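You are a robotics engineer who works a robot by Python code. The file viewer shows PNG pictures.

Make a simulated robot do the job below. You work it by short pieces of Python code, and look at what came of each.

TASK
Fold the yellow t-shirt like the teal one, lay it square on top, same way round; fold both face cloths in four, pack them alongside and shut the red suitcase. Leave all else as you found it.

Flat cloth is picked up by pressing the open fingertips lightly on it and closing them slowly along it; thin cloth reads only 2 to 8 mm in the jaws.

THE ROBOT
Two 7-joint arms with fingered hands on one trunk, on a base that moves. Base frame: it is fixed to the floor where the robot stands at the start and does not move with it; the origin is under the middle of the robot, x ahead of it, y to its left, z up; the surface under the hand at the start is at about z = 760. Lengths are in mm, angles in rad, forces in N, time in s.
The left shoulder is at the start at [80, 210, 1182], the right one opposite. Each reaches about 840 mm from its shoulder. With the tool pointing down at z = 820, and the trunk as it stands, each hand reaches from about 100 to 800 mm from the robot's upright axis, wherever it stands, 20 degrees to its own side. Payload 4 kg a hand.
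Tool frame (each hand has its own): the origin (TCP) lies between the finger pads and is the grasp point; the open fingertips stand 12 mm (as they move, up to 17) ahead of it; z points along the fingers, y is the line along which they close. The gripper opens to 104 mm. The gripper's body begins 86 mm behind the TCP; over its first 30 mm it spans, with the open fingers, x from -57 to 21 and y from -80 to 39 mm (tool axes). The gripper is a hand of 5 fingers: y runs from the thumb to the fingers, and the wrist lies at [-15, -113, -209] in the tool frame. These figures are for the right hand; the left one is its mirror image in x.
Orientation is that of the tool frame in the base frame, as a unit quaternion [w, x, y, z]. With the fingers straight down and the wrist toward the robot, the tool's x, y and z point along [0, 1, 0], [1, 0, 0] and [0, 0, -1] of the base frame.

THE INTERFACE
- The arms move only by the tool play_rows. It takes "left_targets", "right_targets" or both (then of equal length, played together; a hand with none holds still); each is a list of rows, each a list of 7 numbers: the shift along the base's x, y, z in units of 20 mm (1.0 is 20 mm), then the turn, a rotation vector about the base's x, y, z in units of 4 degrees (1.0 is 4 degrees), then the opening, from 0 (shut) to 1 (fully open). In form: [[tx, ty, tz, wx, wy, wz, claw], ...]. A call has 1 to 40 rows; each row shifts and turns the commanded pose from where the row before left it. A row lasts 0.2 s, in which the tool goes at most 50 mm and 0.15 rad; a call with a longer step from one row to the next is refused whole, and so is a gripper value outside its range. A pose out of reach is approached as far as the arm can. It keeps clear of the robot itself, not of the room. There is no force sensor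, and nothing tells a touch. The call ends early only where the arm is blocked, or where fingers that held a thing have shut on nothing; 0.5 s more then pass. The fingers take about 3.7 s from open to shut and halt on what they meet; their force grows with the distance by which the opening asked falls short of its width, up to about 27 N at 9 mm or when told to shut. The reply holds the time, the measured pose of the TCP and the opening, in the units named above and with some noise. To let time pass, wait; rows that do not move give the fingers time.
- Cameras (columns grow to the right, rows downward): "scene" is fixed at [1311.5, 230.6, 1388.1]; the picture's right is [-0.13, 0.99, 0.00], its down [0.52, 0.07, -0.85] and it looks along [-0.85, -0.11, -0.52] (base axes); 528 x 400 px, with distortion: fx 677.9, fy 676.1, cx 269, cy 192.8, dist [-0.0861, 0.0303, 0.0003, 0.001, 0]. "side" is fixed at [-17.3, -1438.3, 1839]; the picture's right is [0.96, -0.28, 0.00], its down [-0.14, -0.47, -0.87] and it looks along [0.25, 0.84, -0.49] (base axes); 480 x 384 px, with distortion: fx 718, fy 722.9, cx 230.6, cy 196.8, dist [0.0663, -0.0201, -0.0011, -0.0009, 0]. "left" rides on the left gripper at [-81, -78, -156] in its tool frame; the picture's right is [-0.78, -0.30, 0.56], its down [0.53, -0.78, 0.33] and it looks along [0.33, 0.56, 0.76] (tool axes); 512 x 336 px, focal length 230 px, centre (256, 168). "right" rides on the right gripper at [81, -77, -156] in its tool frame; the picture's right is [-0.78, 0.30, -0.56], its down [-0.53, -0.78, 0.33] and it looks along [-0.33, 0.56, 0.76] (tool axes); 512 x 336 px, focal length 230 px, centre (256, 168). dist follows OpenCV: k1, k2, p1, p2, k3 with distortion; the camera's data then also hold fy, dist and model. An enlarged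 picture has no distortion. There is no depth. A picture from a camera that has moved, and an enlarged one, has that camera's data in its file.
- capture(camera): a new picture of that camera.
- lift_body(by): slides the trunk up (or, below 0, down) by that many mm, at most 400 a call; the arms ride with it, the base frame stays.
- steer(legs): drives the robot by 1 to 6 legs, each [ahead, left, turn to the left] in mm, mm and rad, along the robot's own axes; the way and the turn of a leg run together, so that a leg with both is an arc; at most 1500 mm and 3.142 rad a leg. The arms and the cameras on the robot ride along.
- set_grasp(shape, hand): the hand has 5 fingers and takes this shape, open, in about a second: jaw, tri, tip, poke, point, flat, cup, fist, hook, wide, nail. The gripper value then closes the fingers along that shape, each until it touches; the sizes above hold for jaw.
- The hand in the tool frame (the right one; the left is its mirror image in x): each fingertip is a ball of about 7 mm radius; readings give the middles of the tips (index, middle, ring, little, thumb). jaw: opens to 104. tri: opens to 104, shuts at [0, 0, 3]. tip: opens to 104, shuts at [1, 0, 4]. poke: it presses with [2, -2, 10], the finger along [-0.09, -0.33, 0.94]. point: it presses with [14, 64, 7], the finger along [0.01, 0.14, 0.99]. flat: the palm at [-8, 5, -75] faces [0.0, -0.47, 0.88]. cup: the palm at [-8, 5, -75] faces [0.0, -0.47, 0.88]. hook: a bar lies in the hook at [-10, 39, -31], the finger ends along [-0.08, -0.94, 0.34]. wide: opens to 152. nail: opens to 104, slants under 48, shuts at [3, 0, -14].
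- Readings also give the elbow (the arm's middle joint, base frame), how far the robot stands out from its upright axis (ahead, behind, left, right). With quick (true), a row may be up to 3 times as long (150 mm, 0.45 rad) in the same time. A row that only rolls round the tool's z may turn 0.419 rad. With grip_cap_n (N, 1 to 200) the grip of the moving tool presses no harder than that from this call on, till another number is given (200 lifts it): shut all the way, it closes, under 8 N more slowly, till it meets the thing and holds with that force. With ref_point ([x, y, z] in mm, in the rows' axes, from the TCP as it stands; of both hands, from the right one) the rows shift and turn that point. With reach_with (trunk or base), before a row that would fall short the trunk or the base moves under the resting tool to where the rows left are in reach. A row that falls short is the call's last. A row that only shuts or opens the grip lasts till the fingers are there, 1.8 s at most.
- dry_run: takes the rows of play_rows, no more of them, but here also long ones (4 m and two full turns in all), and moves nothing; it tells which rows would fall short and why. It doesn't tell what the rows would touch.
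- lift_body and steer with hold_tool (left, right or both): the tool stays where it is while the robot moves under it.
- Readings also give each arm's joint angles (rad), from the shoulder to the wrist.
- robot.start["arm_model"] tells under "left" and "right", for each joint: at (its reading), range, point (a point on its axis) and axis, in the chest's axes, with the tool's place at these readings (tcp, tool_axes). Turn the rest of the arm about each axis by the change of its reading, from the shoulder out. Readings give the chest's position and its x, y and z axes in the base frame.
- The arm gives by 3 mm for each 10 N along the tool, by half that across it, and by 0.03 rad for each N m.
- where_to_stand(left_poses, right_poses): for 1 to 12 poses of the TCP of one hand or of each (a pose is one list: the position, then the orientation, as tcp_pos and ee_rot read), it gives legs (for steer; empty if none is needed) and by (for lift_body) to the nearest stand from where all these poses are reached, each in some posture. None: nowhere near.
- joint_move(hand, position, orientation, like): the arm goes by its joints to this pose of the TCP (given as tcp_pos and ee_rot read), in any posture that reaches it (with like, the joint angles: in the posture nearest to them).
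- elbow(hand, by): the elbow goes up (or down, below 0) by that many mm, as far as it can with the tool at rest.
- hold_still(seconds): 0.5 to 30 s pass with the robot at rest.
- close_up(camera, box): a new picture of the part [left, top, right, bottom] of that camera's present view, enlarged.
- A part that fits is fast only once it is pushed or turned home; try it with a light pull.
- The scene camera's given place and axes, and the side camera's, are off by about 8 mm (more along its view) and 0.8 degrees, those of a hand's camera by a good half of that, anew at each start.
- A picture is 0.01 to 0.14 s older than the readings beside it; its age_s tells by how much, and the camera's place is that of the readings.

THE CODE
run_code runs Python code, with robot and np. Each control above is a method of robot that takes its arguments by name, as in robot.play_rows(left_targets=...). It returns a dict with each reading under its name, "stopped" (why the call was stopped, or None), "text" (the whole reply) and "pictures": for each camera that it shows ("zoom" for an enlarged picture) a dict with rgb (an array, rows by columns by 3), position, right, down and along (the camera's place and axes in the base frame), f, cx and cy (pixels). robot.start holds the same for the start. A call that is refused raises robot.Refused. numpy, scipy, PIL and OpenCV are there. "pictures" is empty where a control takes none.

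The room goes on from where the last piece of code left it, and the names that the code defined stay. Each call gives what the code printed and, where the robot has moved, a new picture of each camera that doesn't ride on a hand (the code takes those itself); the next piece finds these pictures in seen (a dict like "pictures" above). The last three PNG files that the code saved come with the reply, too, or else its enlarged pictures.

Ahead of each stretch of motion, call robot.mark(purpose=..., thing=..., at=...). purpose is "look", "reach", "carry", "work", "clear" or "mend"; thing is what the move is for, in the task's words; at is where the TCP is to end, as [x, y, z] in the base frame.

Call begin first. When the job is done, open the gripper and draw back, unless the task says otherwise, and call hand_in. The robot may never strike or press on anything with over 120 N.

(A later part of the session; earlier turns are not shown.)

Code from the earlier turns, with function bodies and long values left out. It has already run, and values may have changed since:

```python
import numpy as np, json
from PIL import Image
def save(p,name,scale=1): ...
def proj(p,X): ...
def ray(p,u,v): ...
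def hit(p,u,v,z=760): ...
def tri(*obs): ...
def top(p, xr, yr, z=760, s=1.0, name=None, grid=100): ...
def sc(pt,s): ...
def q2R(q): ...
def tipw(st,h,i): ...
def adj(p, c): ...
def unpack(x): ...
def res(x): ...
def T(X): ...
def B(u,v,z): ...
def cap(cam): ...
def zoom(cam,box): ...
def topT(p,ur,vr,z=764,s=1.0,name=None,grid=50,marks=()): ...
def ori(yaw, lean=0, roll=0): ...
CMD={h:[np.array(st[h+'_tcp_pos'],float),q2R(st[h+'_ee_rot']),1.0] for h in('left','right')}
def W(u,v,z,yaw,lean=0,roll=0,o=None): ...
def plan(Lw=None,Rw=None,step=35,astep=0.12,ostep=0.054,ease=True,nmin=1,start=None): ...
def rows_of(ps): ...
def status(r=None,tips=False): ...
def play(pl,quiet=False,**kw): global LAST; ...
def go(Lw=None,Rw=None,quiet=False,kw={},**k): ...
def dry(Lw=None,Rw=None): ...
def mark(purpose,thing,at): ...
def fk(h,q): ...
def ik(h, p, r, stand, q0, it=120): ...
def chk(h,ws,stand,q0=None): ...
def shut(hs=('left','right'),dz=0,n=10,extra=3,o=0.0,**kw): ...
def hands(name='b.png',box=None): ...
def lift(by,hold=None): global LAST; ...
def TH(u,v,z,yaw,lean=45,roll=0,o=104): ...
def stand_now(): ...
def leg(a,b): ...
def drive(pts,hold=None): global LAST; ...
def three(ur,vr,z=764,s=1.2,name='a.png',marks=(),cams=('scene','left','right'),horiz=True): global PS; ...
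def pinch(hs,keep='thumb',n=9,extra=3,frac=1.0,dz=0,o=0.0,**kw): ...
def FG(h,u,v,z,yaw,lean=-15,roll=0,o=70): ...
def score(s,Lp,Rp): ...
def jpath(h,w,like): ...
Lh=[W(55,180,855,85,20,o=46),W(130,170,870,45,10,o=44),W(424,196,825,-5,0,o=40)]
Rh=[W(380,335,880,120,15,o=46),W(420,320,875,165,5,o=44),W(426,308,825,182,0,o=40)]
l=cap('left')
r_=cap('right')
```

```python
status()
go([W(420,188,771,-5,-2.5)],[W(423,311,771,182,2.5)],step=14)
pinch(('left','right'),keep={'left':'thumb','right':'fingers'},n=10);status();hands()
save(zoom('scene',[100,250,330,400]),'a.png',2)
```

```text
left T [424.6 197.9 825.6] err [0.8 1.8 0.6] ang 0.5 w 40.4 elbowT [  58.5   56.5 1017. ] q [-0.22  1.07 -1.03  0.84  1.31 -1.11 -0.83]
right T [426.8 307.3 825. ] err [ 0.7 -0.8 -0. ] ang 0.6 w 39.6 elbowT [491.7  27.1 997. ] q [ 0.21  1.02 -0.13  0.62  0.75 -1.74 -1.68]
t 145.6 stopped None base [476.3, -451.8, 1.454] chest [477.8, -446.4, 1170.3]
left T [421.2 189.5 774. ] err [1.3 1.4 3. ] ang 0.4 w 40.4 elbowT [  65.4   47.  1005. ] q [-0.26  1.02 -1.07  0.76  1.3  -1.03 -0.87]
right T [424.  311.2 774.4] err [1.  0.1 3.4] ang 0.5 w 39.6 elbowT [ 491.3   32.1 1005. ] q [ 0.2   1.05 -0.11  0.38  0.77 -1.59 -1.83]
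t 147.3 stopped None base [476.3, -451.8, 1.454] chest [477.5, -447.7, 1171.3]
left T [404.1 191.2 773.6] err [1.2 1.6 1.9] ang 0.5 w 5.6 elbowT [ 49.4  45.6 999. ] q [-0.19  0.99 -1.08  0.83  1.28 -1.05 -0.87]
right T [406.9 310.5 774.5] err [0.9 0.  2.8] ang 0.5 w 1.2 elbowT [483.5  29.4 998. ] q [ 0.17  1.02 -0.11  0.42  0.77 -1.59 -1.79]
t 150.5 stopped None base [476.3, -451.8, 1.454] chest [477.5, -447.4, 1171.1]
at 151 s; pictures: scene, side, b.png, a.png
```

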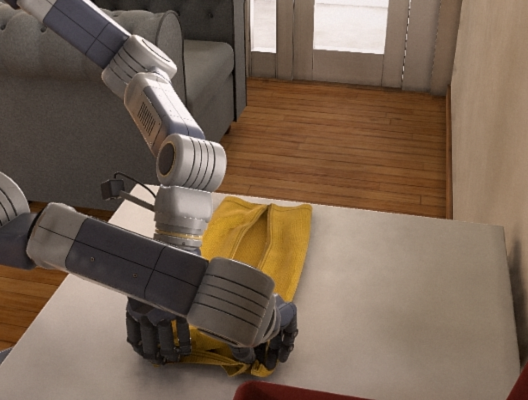

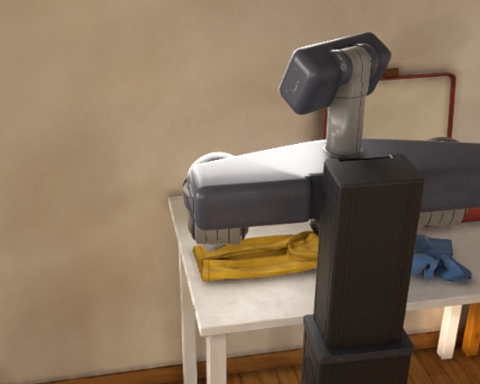

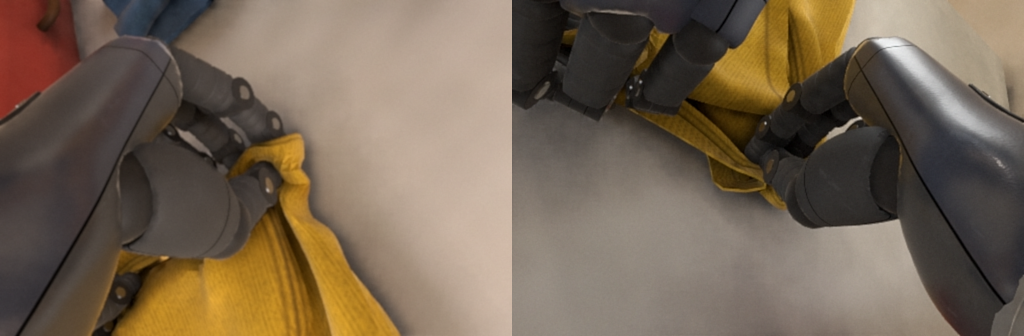

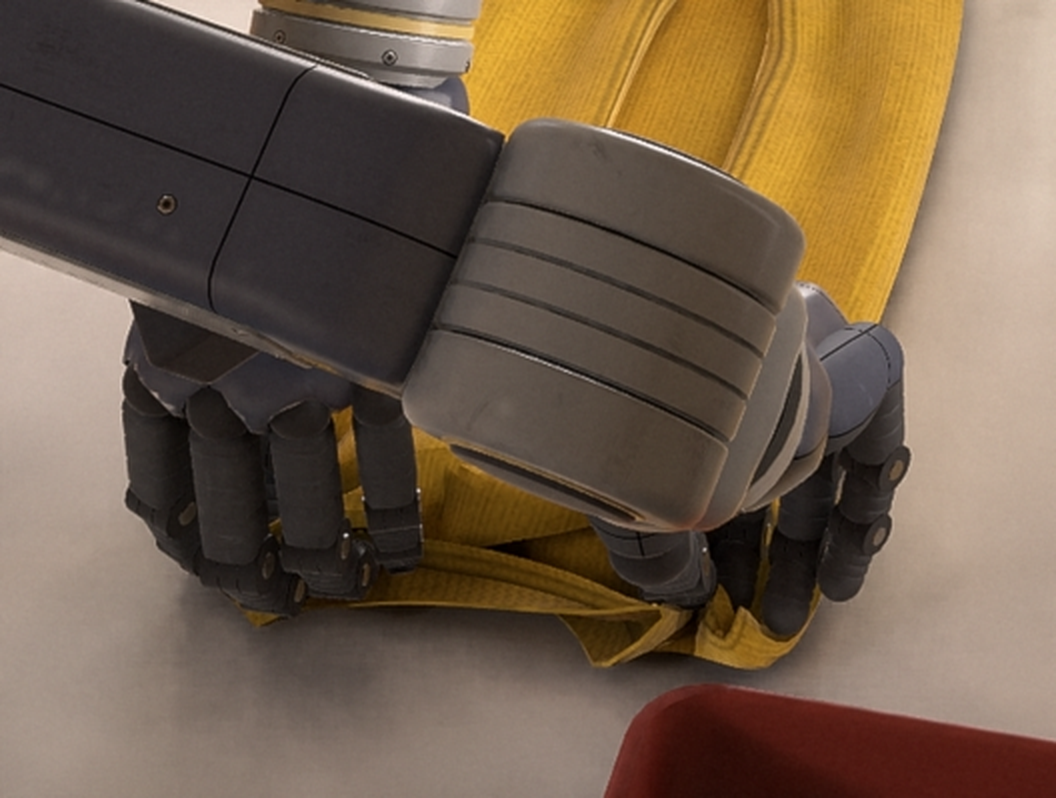

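```python
mark('work','yellow t-shirt (fold in half)',B(75,195,805))
go([W(400,191,795,-5,0),W(372,191,835,-3,8)],[W(403,311,795,182,2),W(375,311,835,180,0)],step=14);hands()
save(zoom('scene',[100,150,350,400]),'a.png',2)
save(zoom('side',[180,200,330,310]),'c.png',2)
```

```text
left T [372.4 192.5 835.6] err [0.5 1.5 0.6] ang 0.6 w 2.8 elbowT [ -9.   36.5 982. ] q [ 0.05  0.93 -1.04  1.13  1.33 -1.1  -0.85]
right T [375.7 310.8 836.3] err [ 0.6 -0.3  1.3] ang 0.6 w 0.6 elbowT [469.6  27.2 990. ] q [ 0.12  1.   -0.12  0.7   0.75 -1.71 -1.54]
t 152.9 stopped None base [476.3, -451.8, 1.454] chest [477.4, -446.4, 1170.1]
at 153 s; pictures: scene, side, b.png, a.png, c.png
```

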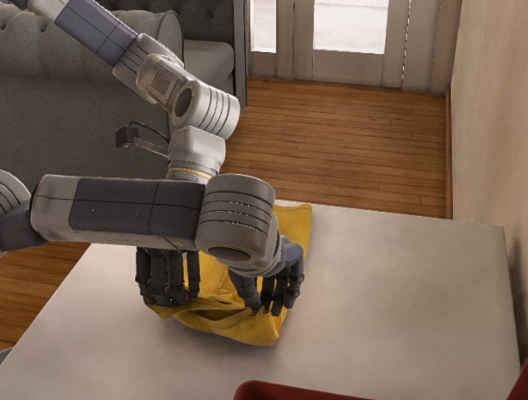

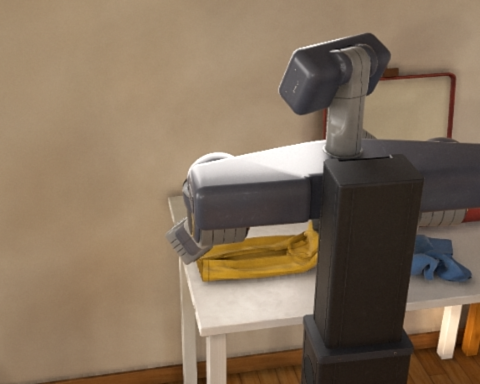

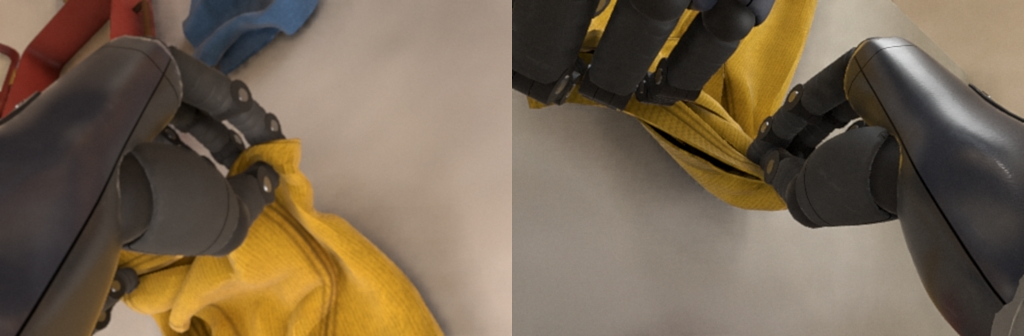

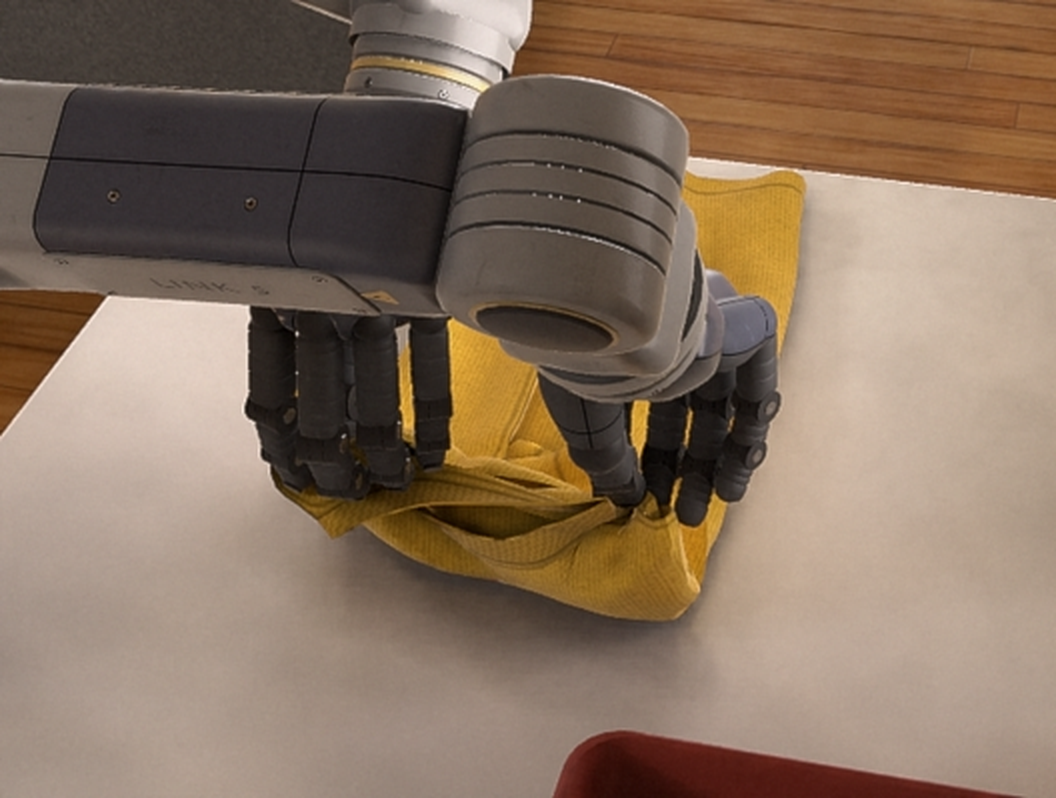

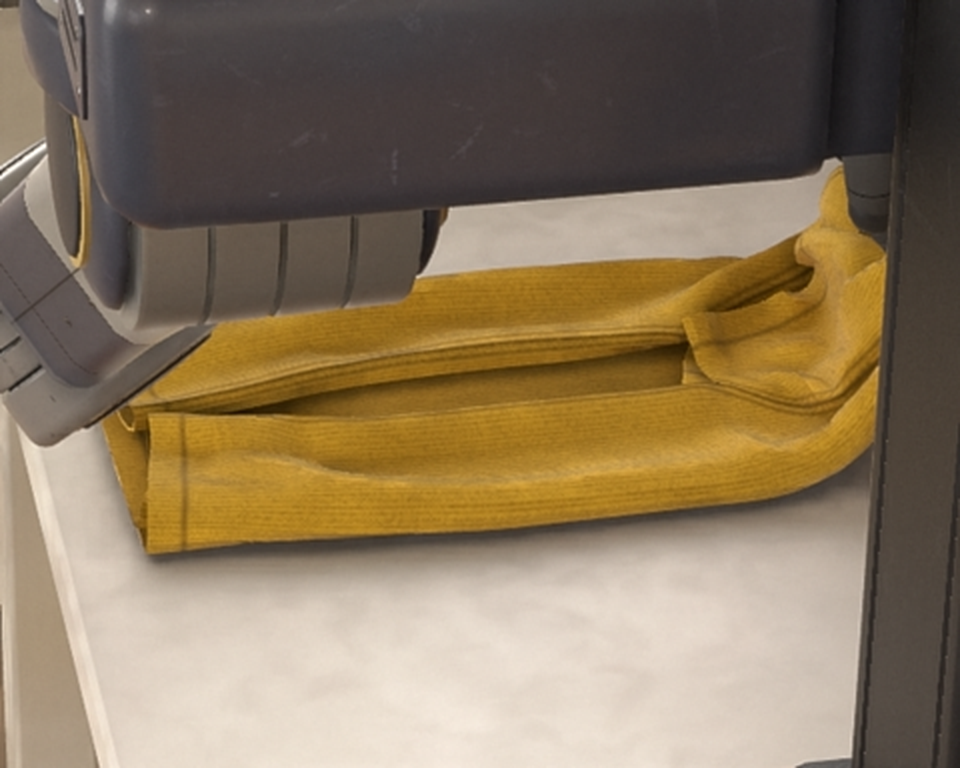

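```python
go([W(300,192,872,0,15),W(220,193,880,0,22),W(145,194,852,0,30),W(92,195,818,0,35)],
   [W(302,312,872,177,0),W(222,313,880,173,0),W(147,314,852,168,0),W(94,315,818,164,0)],step=22);hands()
save(zoom('scene',[130,130,360,340]),'a.png',2)
save(zoom('side',[180,200,330,310]),'c.png',2)
```

```text
left T [ 93.1 196.5 819.2] err [1.2 1.4 1.2] ang 0.4 w 2.8 elbowT [-116.3  -91.3  920. ] q [ 0.82  0.63 -0.87  1.09  1.72 -1.6  -1.62]
right T [ 95.1 314.8 818.6] err [ 1.  -0.3  0.6] ang 0.6 w 0.4 elbowT [ 340.3   25.9 1009. ] q [-0.41  1.07 -0.14  0.51  0.63 -1.16 -0.94]
t 157.3 stopped None base [476.3, -451.8, 1.454] chest [475.5, -446.6, 1170.3]
at 160 s; pictures: scene, side, b.png, a.png, c.png
```

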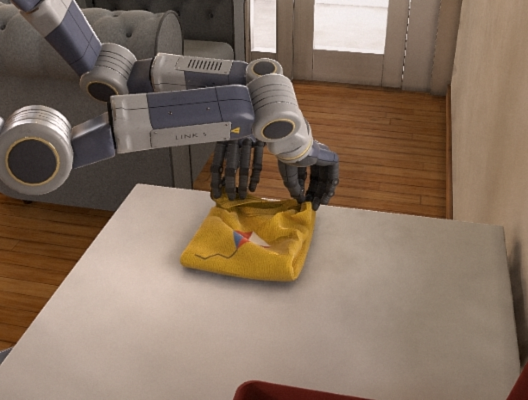

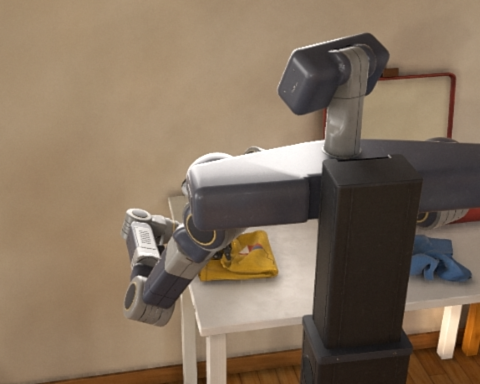

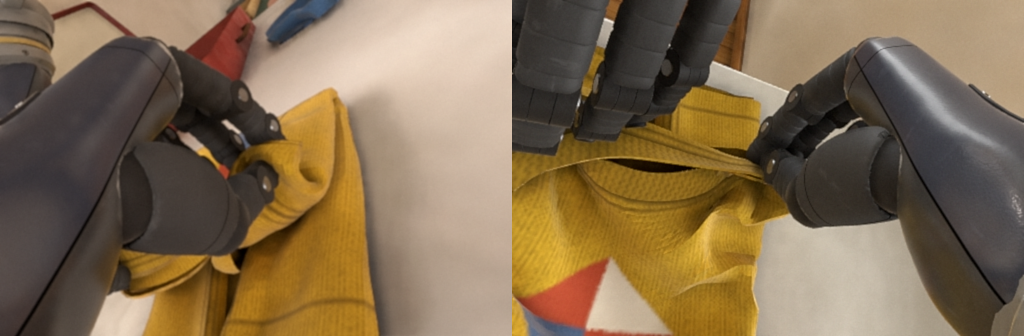

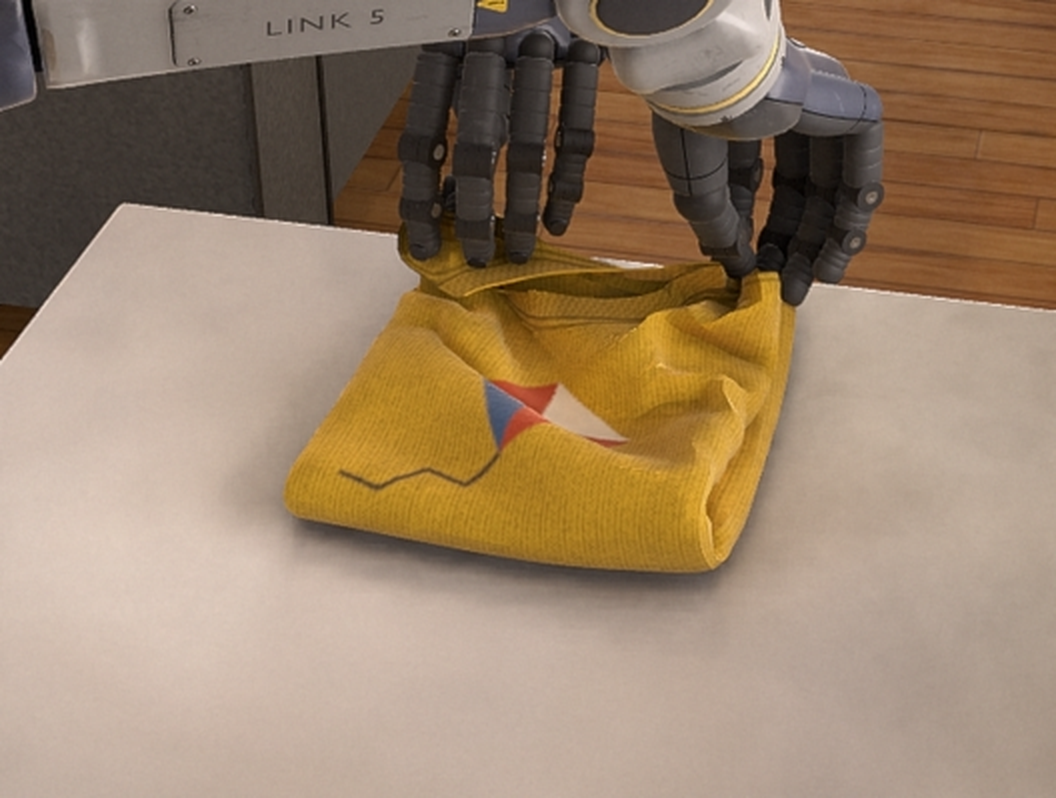

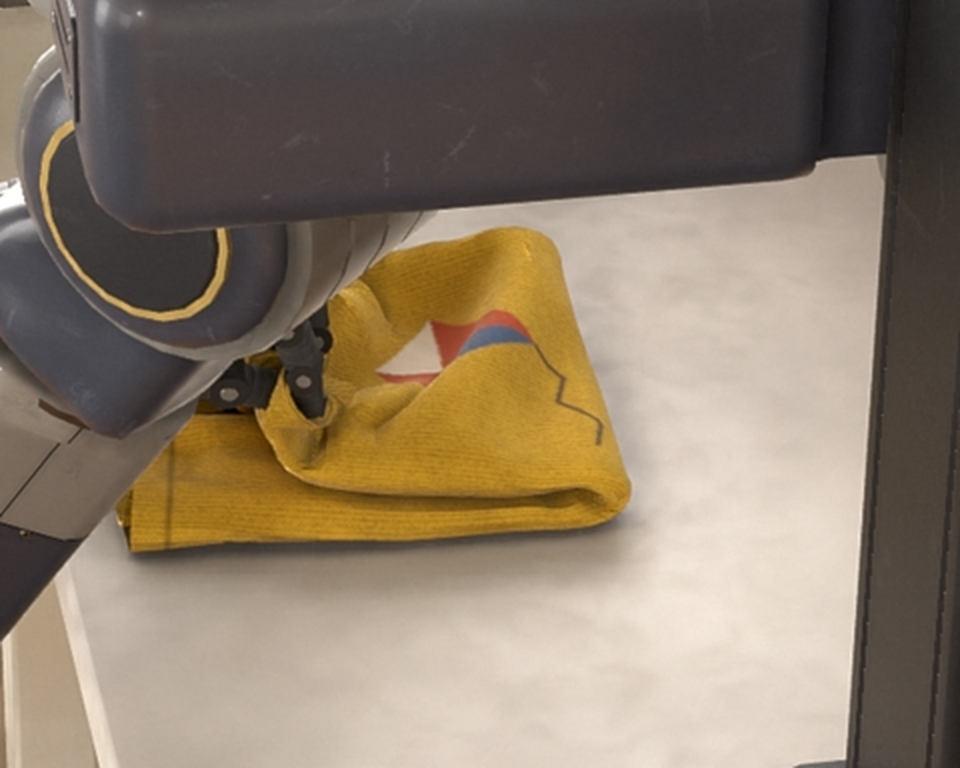

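```python
sd=zoom('side',[180,200,330,310]);sn=zoom('scene',[130,130,360,340])
for n,a,b in[('fold near',(286,497),(631,493)),('kite tail end',(339,471),(598,444)),('kite bottom',(500,453),(533,342)),('kite top',(558,383),(377,375))]:
    X,e=tri((sn,*sc(a,2)),(sd,*sc(b,2)));print(n,T(X),np.round(e,1))
print('hem',T(hit(sd,*sc((131,548),2),766)))
a=topT(sn,(-20,330),(100,420),s=2,z=775);b=topT(sd,(-20,330),(100,420),s=2,z=775)
Image.fromarray(np.hstack([a,b])).save('a.png')
```

```text
fold near [230.5 161.5 777.9] [0.7 0.7]
kite tail end [222.3 181.9 788.5] [0. 0.]
kite bottom [210.3 244.9 798.7] [0.4 0.4]
kite top [144.7 251.3 787.6] [0.8 0.8]
hem [ 29.7 178.2 766. ]
at 162 s; pictures: a.png
```

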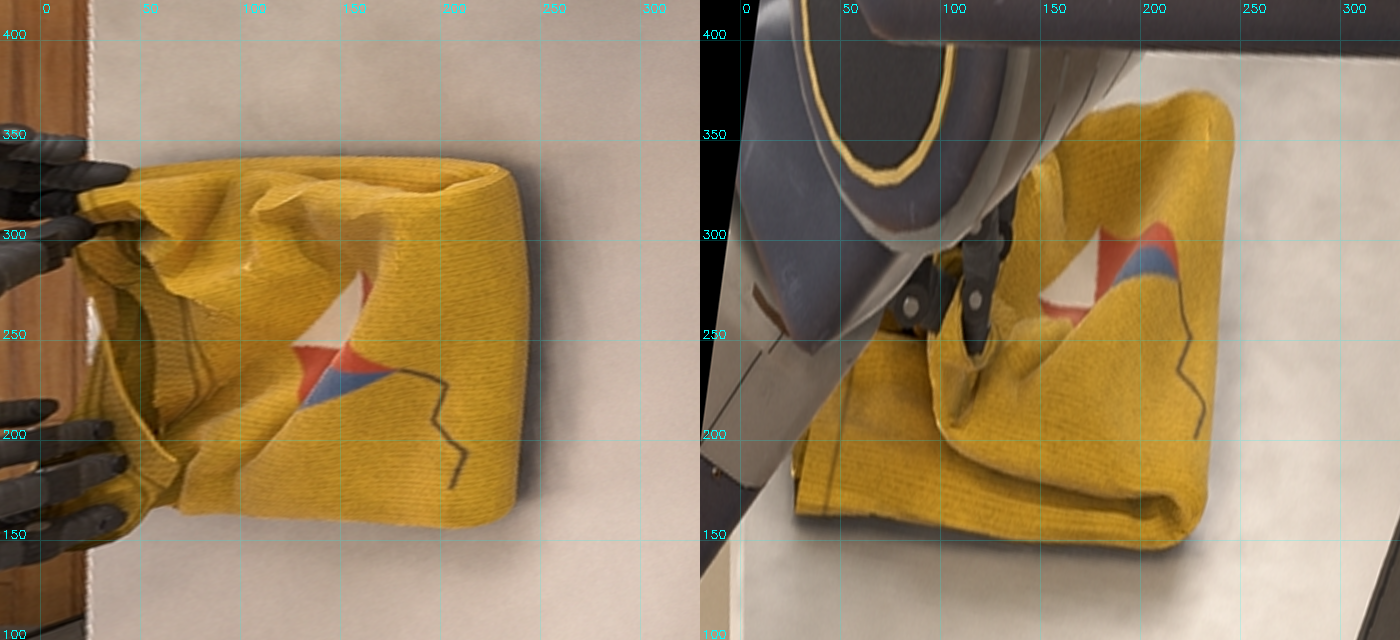

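```python
go([W(66,193,810,0,35),W(54,192,798,0,35)],[W(66,316,810,163,0),W(52,318,797,163,0)],step=12);hands()
sd=zoom('side',[180,200,330,310]);sn=zoom('scene',[130,130,360,340]);save(sn,'a.png',2);save(sd,'c.png',2)
```

```text
left T [ 54.2 193.5 799. ] err [0.3 1.5 1. ] ang 0.4 w 2.8 elbowT [-123.2  -91.9  923. ] q [ 0.85  0.65 -0.85  0.98  1.72 -1.68 -1.73]
right T [ 52.6 318.6 798. ] err [0.6 0.6 1. ] ang 0.5 w 0.4 elbowT [ 309.4   34.2 1047. ] q [-0.5   1.21 -0.12  0.17  0.65 -0.96 -1.  ]
t 163.3 stopped None base [476.3, -451.8, 1.454] chest [475.1, -446.5, 1170.3]
at 166 s; pictures: scene, side, b.png, a.png, c.png
```

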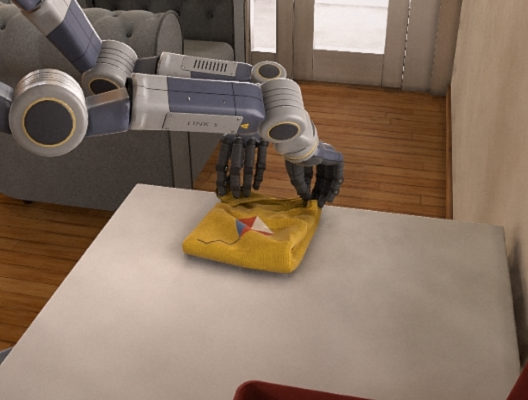

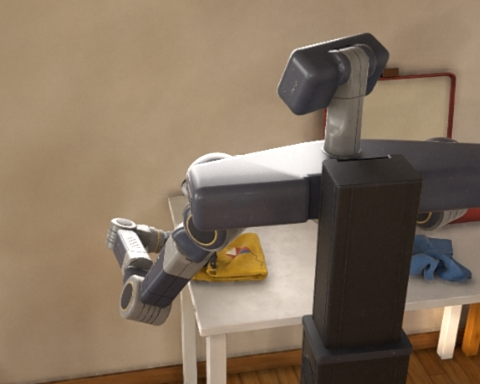

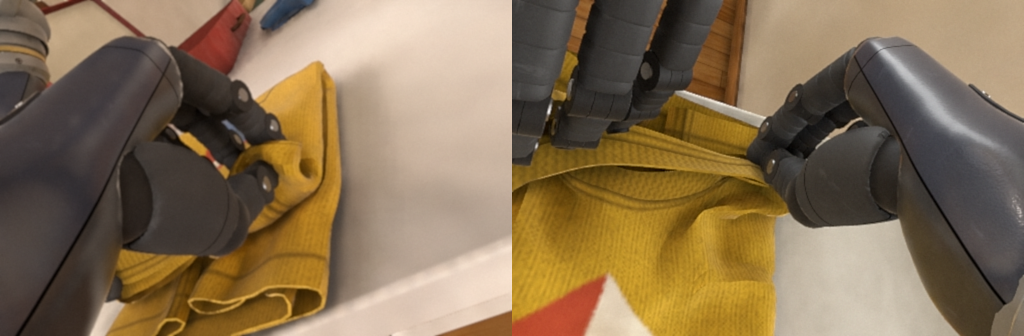

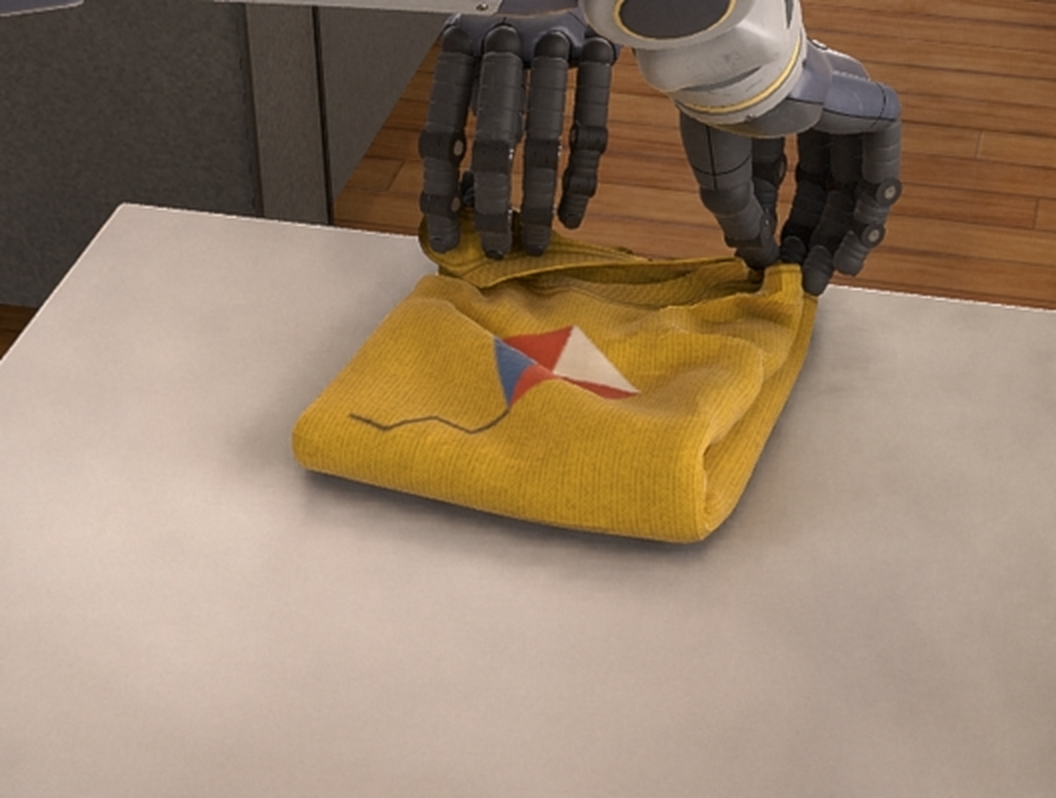

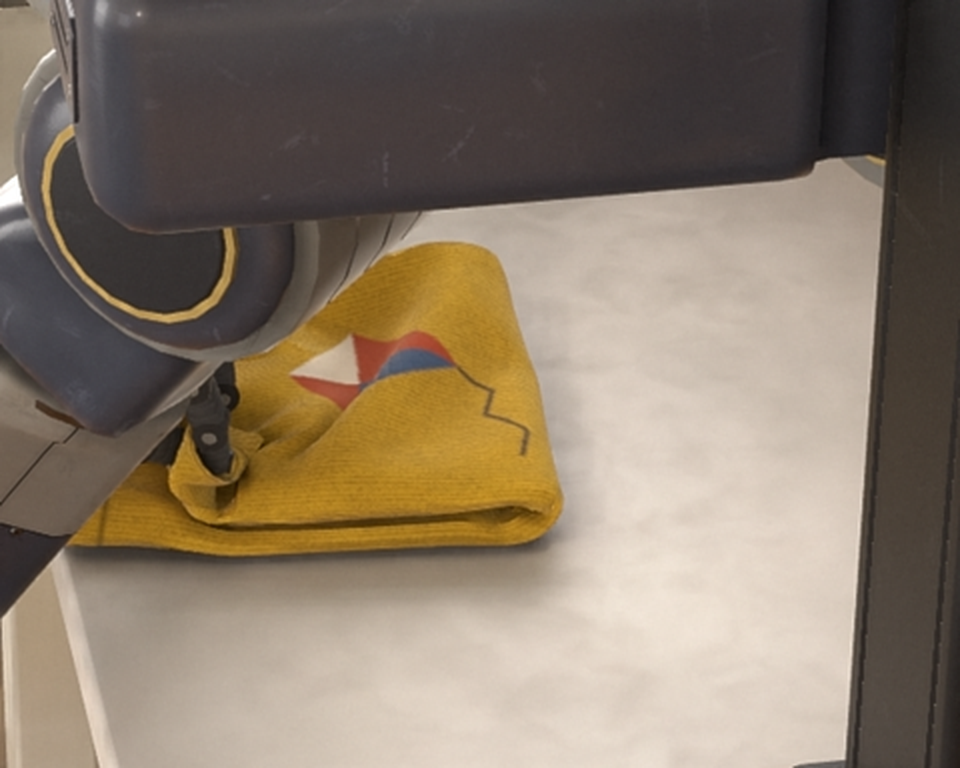

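```python
mark('clear','yellow t-shirt',B(30,192,860))
go([W(52,192,800,0,35,o=24),W(28,190,812,0,30,o=40),W(25,185,860,10,15,o=56)],[W(55,318,799,163,0,o=24),W(68,316,825,163,5,o=36),W(130,310,870,160,15,o=50)],step=16)
sd=zoom('side',[180,200,330,310]);sn=zoom('scene',[130,130,360,340]);save(sn,'a.png',2)
l=cap('left');r_=cap('right')
Image.fromarray(np.vstack([l['rgb'],r_['rgb']])).resize((768,1008)).save('b.png')
three((-50,280),(100,420),z=782,s=1.5,name='c.png')
```

```text
left T [ 25.1 186.1 860.8] err [0.2 1.1 0.8] ang 0.6 w 54.2 elbowT [-147.6 -111.1  930. ] q [ 1.02  0.69 -0.93  1.46  1.46 -1.63 -1.24]
right T [131.6 309.7 870.3] err [ 1.6 -0.4  0.3] ang 0.5 w 48.8 elbowT [375.5  -9.2 954. ] q [-0.3   0.84 -0.03  0.98  0.74 -1.25 -0.95]
t 170.5 stopped None base [476.3, -451.8, 1.454] chest [475.4, -446.8, 1169.9]
at 170 s; pictures: scene, side, a.png, b.png, c.png
```

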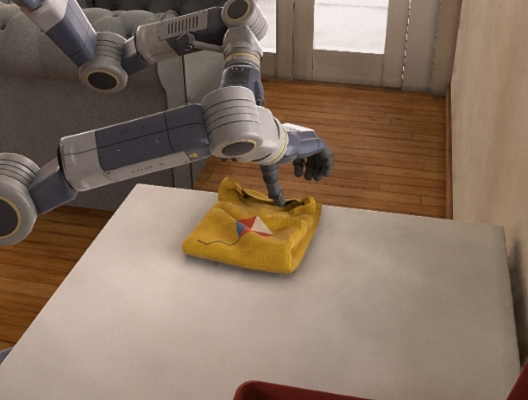

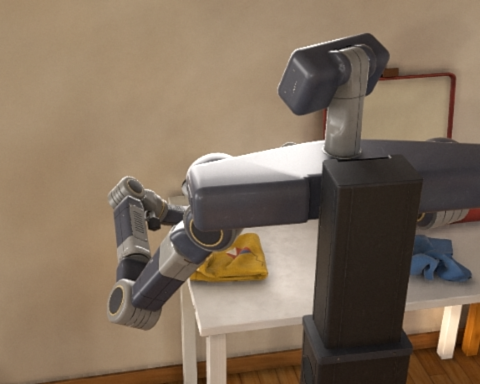

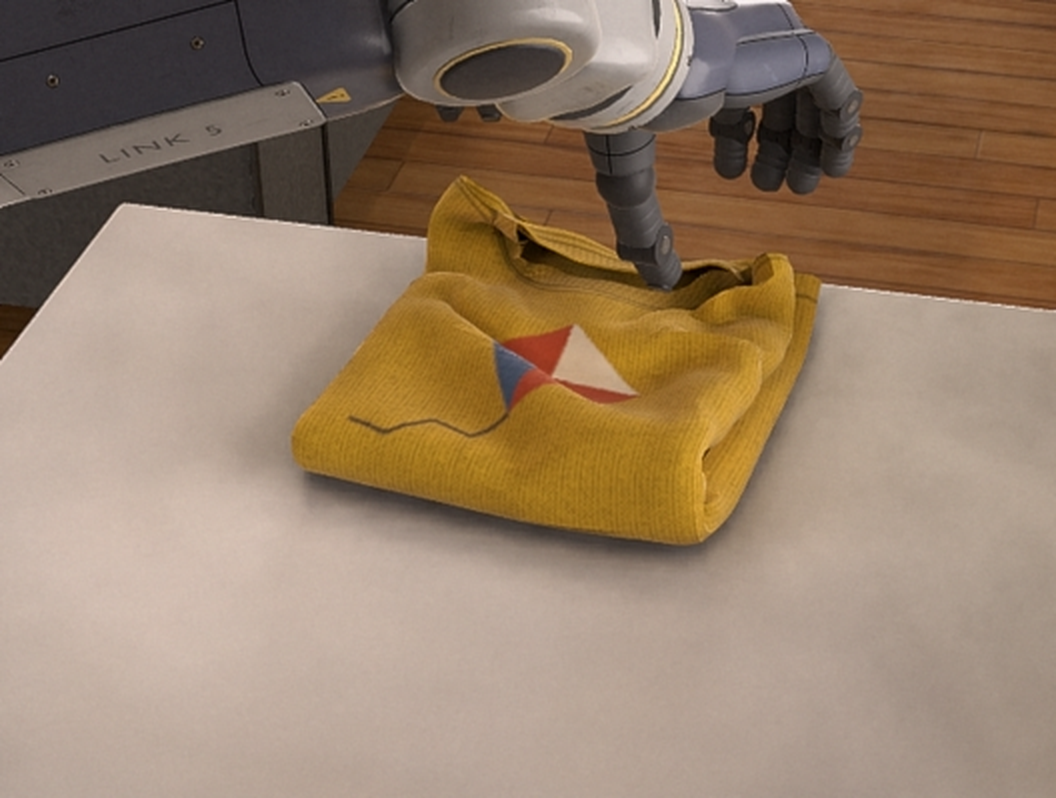

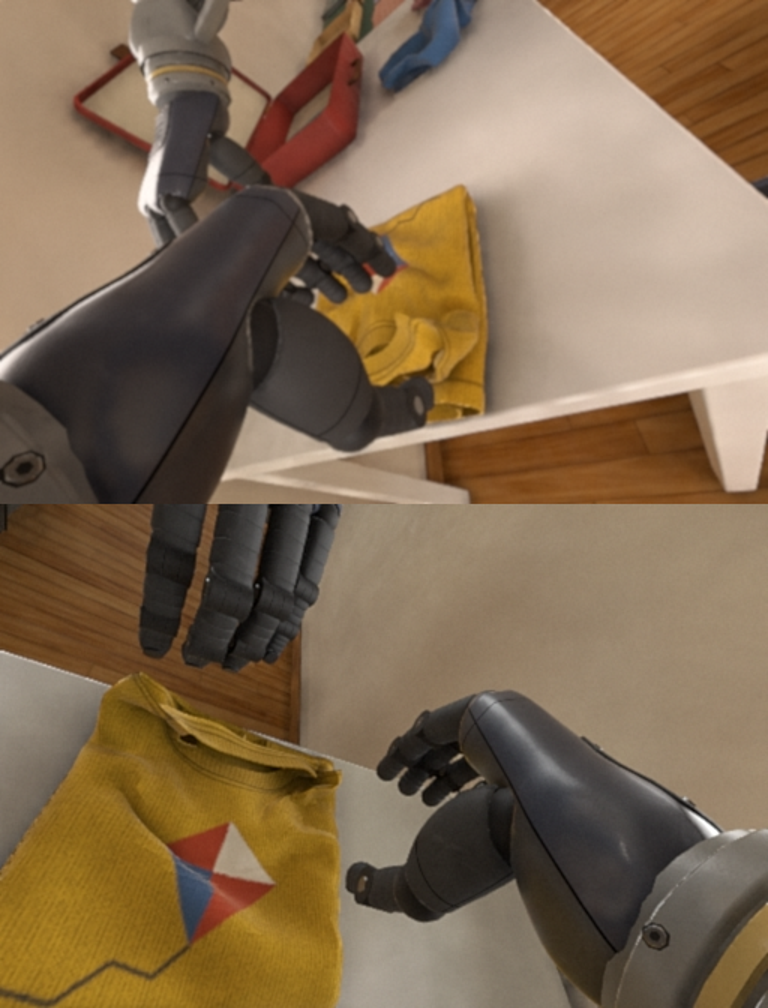

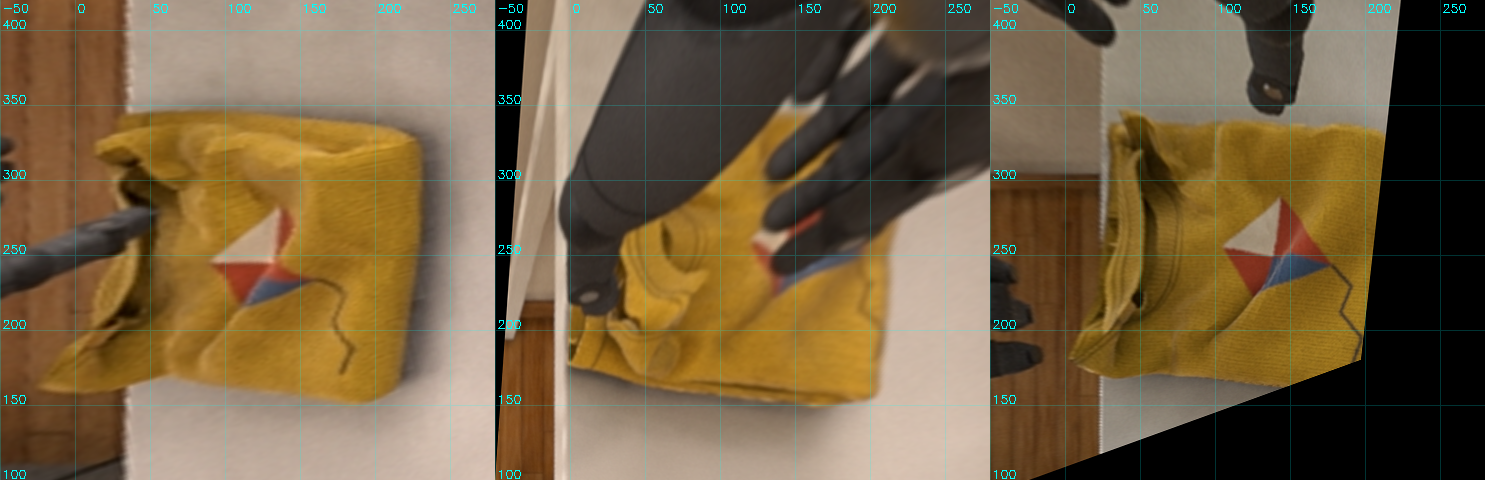

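```python
Lk=[FG('left',86,205,835,0,-12,o=56),FG('left',86,203,783,0,-12,o=56)]
Rk=[W(183,252,835,140,0,o=20),W(183,250,782,140,0,o=20)]
St=[FG('left',50,200,780,0,-12,o=56),FG('left',-5,198,778,0,-12,o=56),FG('left',-10,215,820,0,-12,o=56),FG('left',82,296,825,0,-12,o=56),FG('left',84,300,783,0,-12,o=56),FG('left',50,302,780,0,-12,o=56),FG('left',-5,304,778,0,-12,o=56),FG('left',-12,290,830,0,-12,o=56)]
r=dry(Lk+St,Rk+[Rk[-1]]*len(St))
```

```text
every row is in reach
left fingertips at the last pose, as now bent (base frame): [[295.0, 129.0, 831.0], [296.0, 146.0, 831.0], [299.0, 163.0, 835.0], [306.0, 177.0, 846.0], [227.0, 141.0, 846.0]]
right fingertips at the last pose, as now bent (base frame): [[461.0, 103.0, 779.0], [473.0, 115.0, 779.0], [485.0, 127.0, 783.0], [494.0, 139.0, 795.0], [512.0, 62.0, 780.0]]
at 170 s; pictures: scene, side
```

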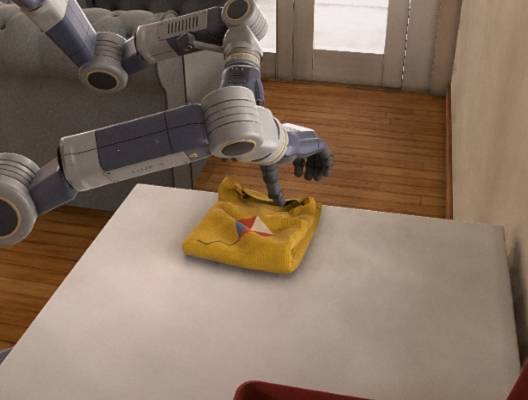

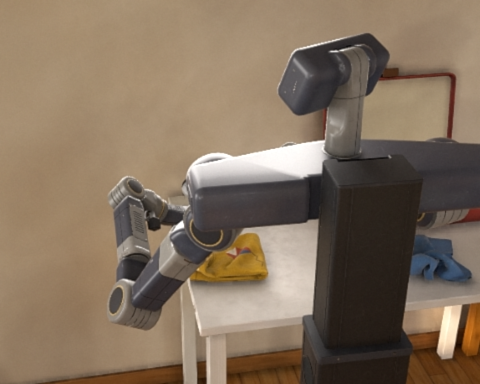

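```python
mark('work','yellow t-shirt (smooth the collar)',St[1])
go(Lk,Rk,step=22)
save(zoom('scene',[130,130,360,340]),'a.png',2)
```

```text
left T [ 53.3 196.  795.2] err [1.3 0.9 0.9] ang 0.6 w 54.4 elbowT [-145.6  -53.8  958. ] q [ 0.78  0.81 -1.16  1.4   1.14 -1.56 -1.13]
right T [184.3 250.  783.3] err [ 1.3 -0.2  1.3] ang 0.4 w 19.8 elbowT [393.5 -77.9 903. ] q [-0.32  0.54 -0.11  1.27  0.35 -1.23 -0.48]
t 172.9 stopped None base [476.3, -451.8, 1.454] chest [475.7, -447.1, 1170.1]
at 173 s; pictures: scene, side, a.png
```

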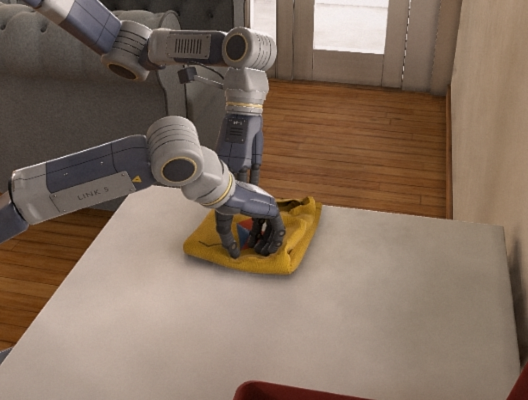

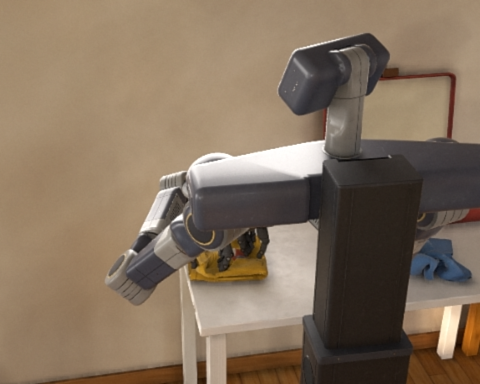

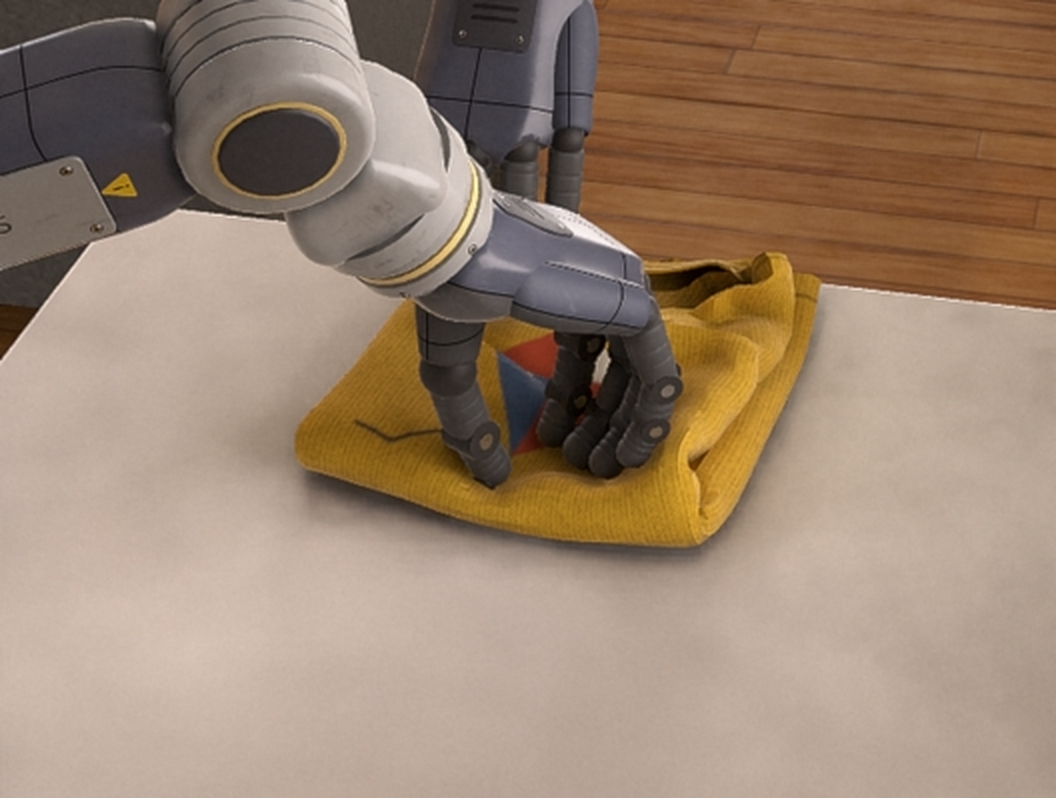

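```python
go(St,[W(183,250,778.5,140,0,o=20)]*len(St),step=16)
save(zoom('scene',[130,130,360,340]),'a.png',2)
l=cap('left');r_=cap('right')
Image.fromarray(np.vstack([l['rgb'],r_['rgb']])).resize((768,1008)).save('b.png')
three((-50,280),(100,420),z=780,s=1.5,name='c.png')
```

```text
left T [-44.8 282.6 842.1] err [1.2 0.5 0.8] ang 0.6 w 54.8 elbowT [-160.6    2.3 1026. ] q [ 0.68  1.1  -1.02  0.94  1.31 -1.62 -1.43]
right T [184.1 250.4 780.3] err [1.1 0.3 1.8] ang 0.4 w 10.8 elbowT [393.6 -78.9 903. ] q [-0.32  0.54 -0.11  1.26  0.35 -1.22 -0.49]
t 179.4 stopped None base [476.3, -451.8, 1.454] chest [475.4, -446.7, 1170.0]
at 184 s; pictures: scene, side, a.png, b.png, c.png
```

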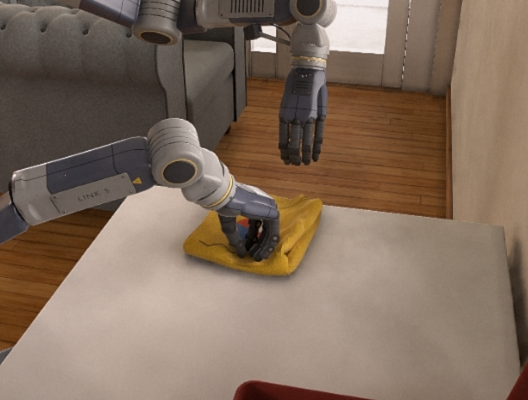

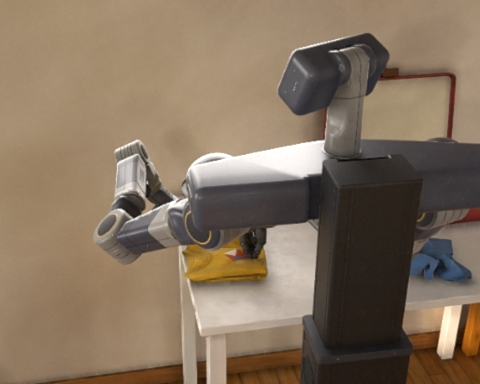

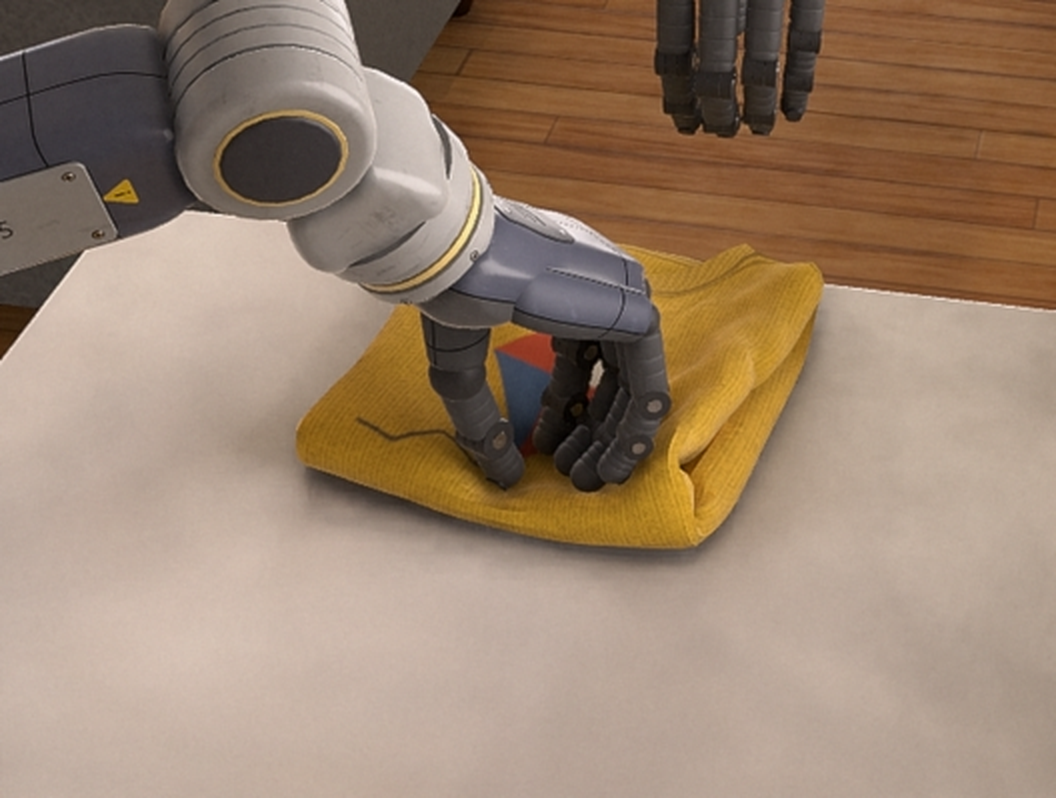

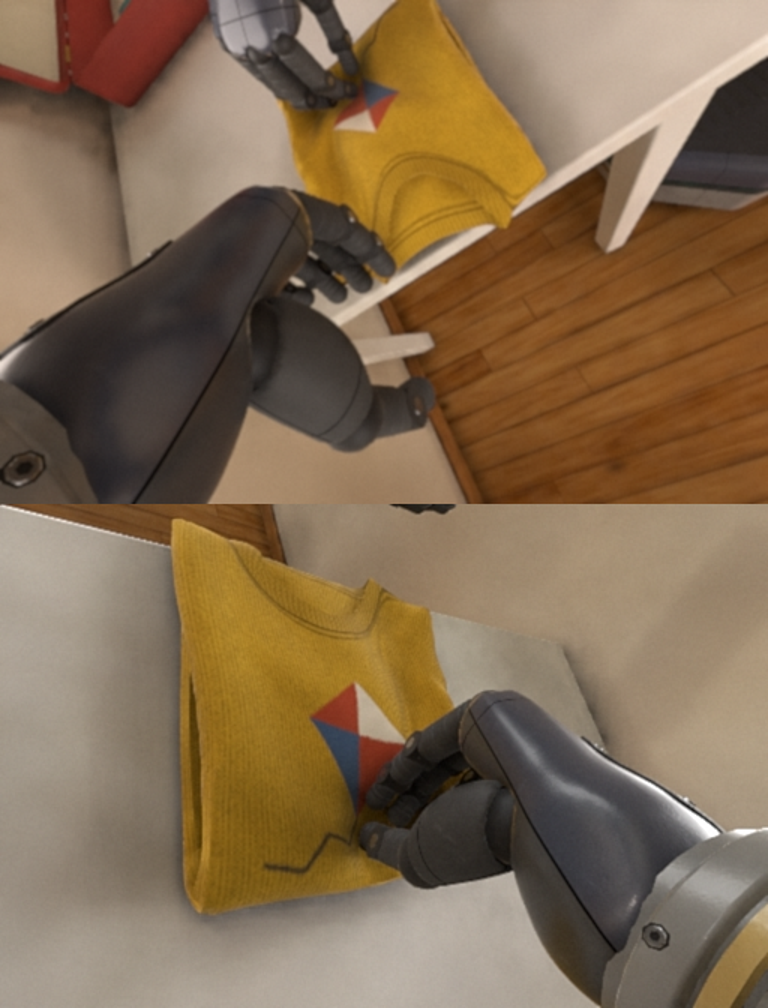

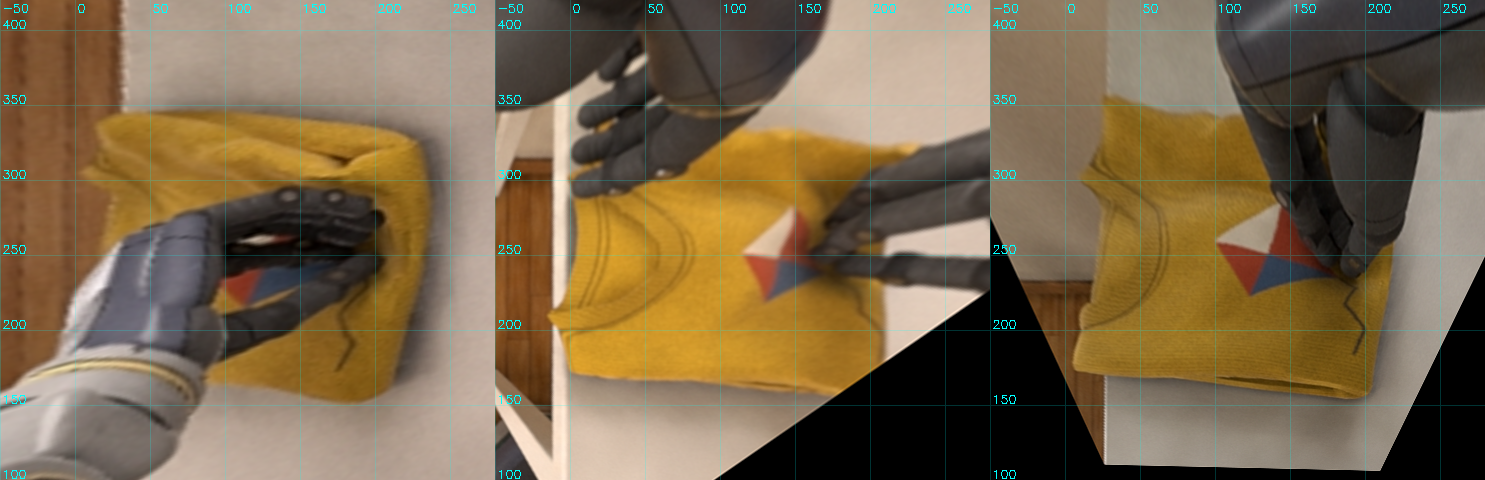

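```python
Rs=[W(183,250,812,150,0,o=30),W(125,250,822,174,0,o=90),W(122,250,779,174,0,o=90)]
Ls=[W(-45,260,860,10,0,o=56),W(-20,160,900,50,0,o=60),W(-10,130,900,60,0,o=60)]
Rs2=[W(250,215,779,135),W(385,185,779,88)]
r=robot.dry_run(left_targets=rows_of([tuple(CMD['left'])]+[(p,r,.5) for p,r,o in Ls+[Ls[-1]]*2]),right_targets=rows_of([tuple(CMD['right'])]+[(p,r,.5) for p,r,o in Rs+Rs2]));print(r['text'][:200])
if r['text'].startswith('every'):
    mark('carry','yellow t-shirt (slide and turn it)',Rs2[-1])
    go(Ls,Rs,step=25)
    save(zoom('scene',[130,130,360,340]),'a.png',2)
```

```text
every row is in reach
left fingertips at the last pose, as now bent (base frame): [[310.0, 8.0, 897.0], [296.0, 18.0, 897.0], [283.0, 28.0, 901.0], [272.0, 39.0, 913.0], [264.0, -46.0, 898.0]]
right f
left T [ -9.  131.  901.7] err [1.1 0.9 1.7] ang 0.7 w 58.0 elbowT [-123.  -175.2  903. ] q [ 1.31  0.5  -1.08  2.12  0.82 -1.66 -0.29]
right T [122.7 249.7 780.8] err [ 0.7 -0.4  1.8] ang 0.3 w 91.6 elbowT [368.2 -17.8 949. ] q [-0.36  0.81 -0.15  0.84  0.67 -1.31 -1.07]
t 191.3 stopped None base [476.3, -451.8, 1.454] chest [475.6, -447.7, 1170.5]
at 192 s; pictures: scene, side, a.png
```

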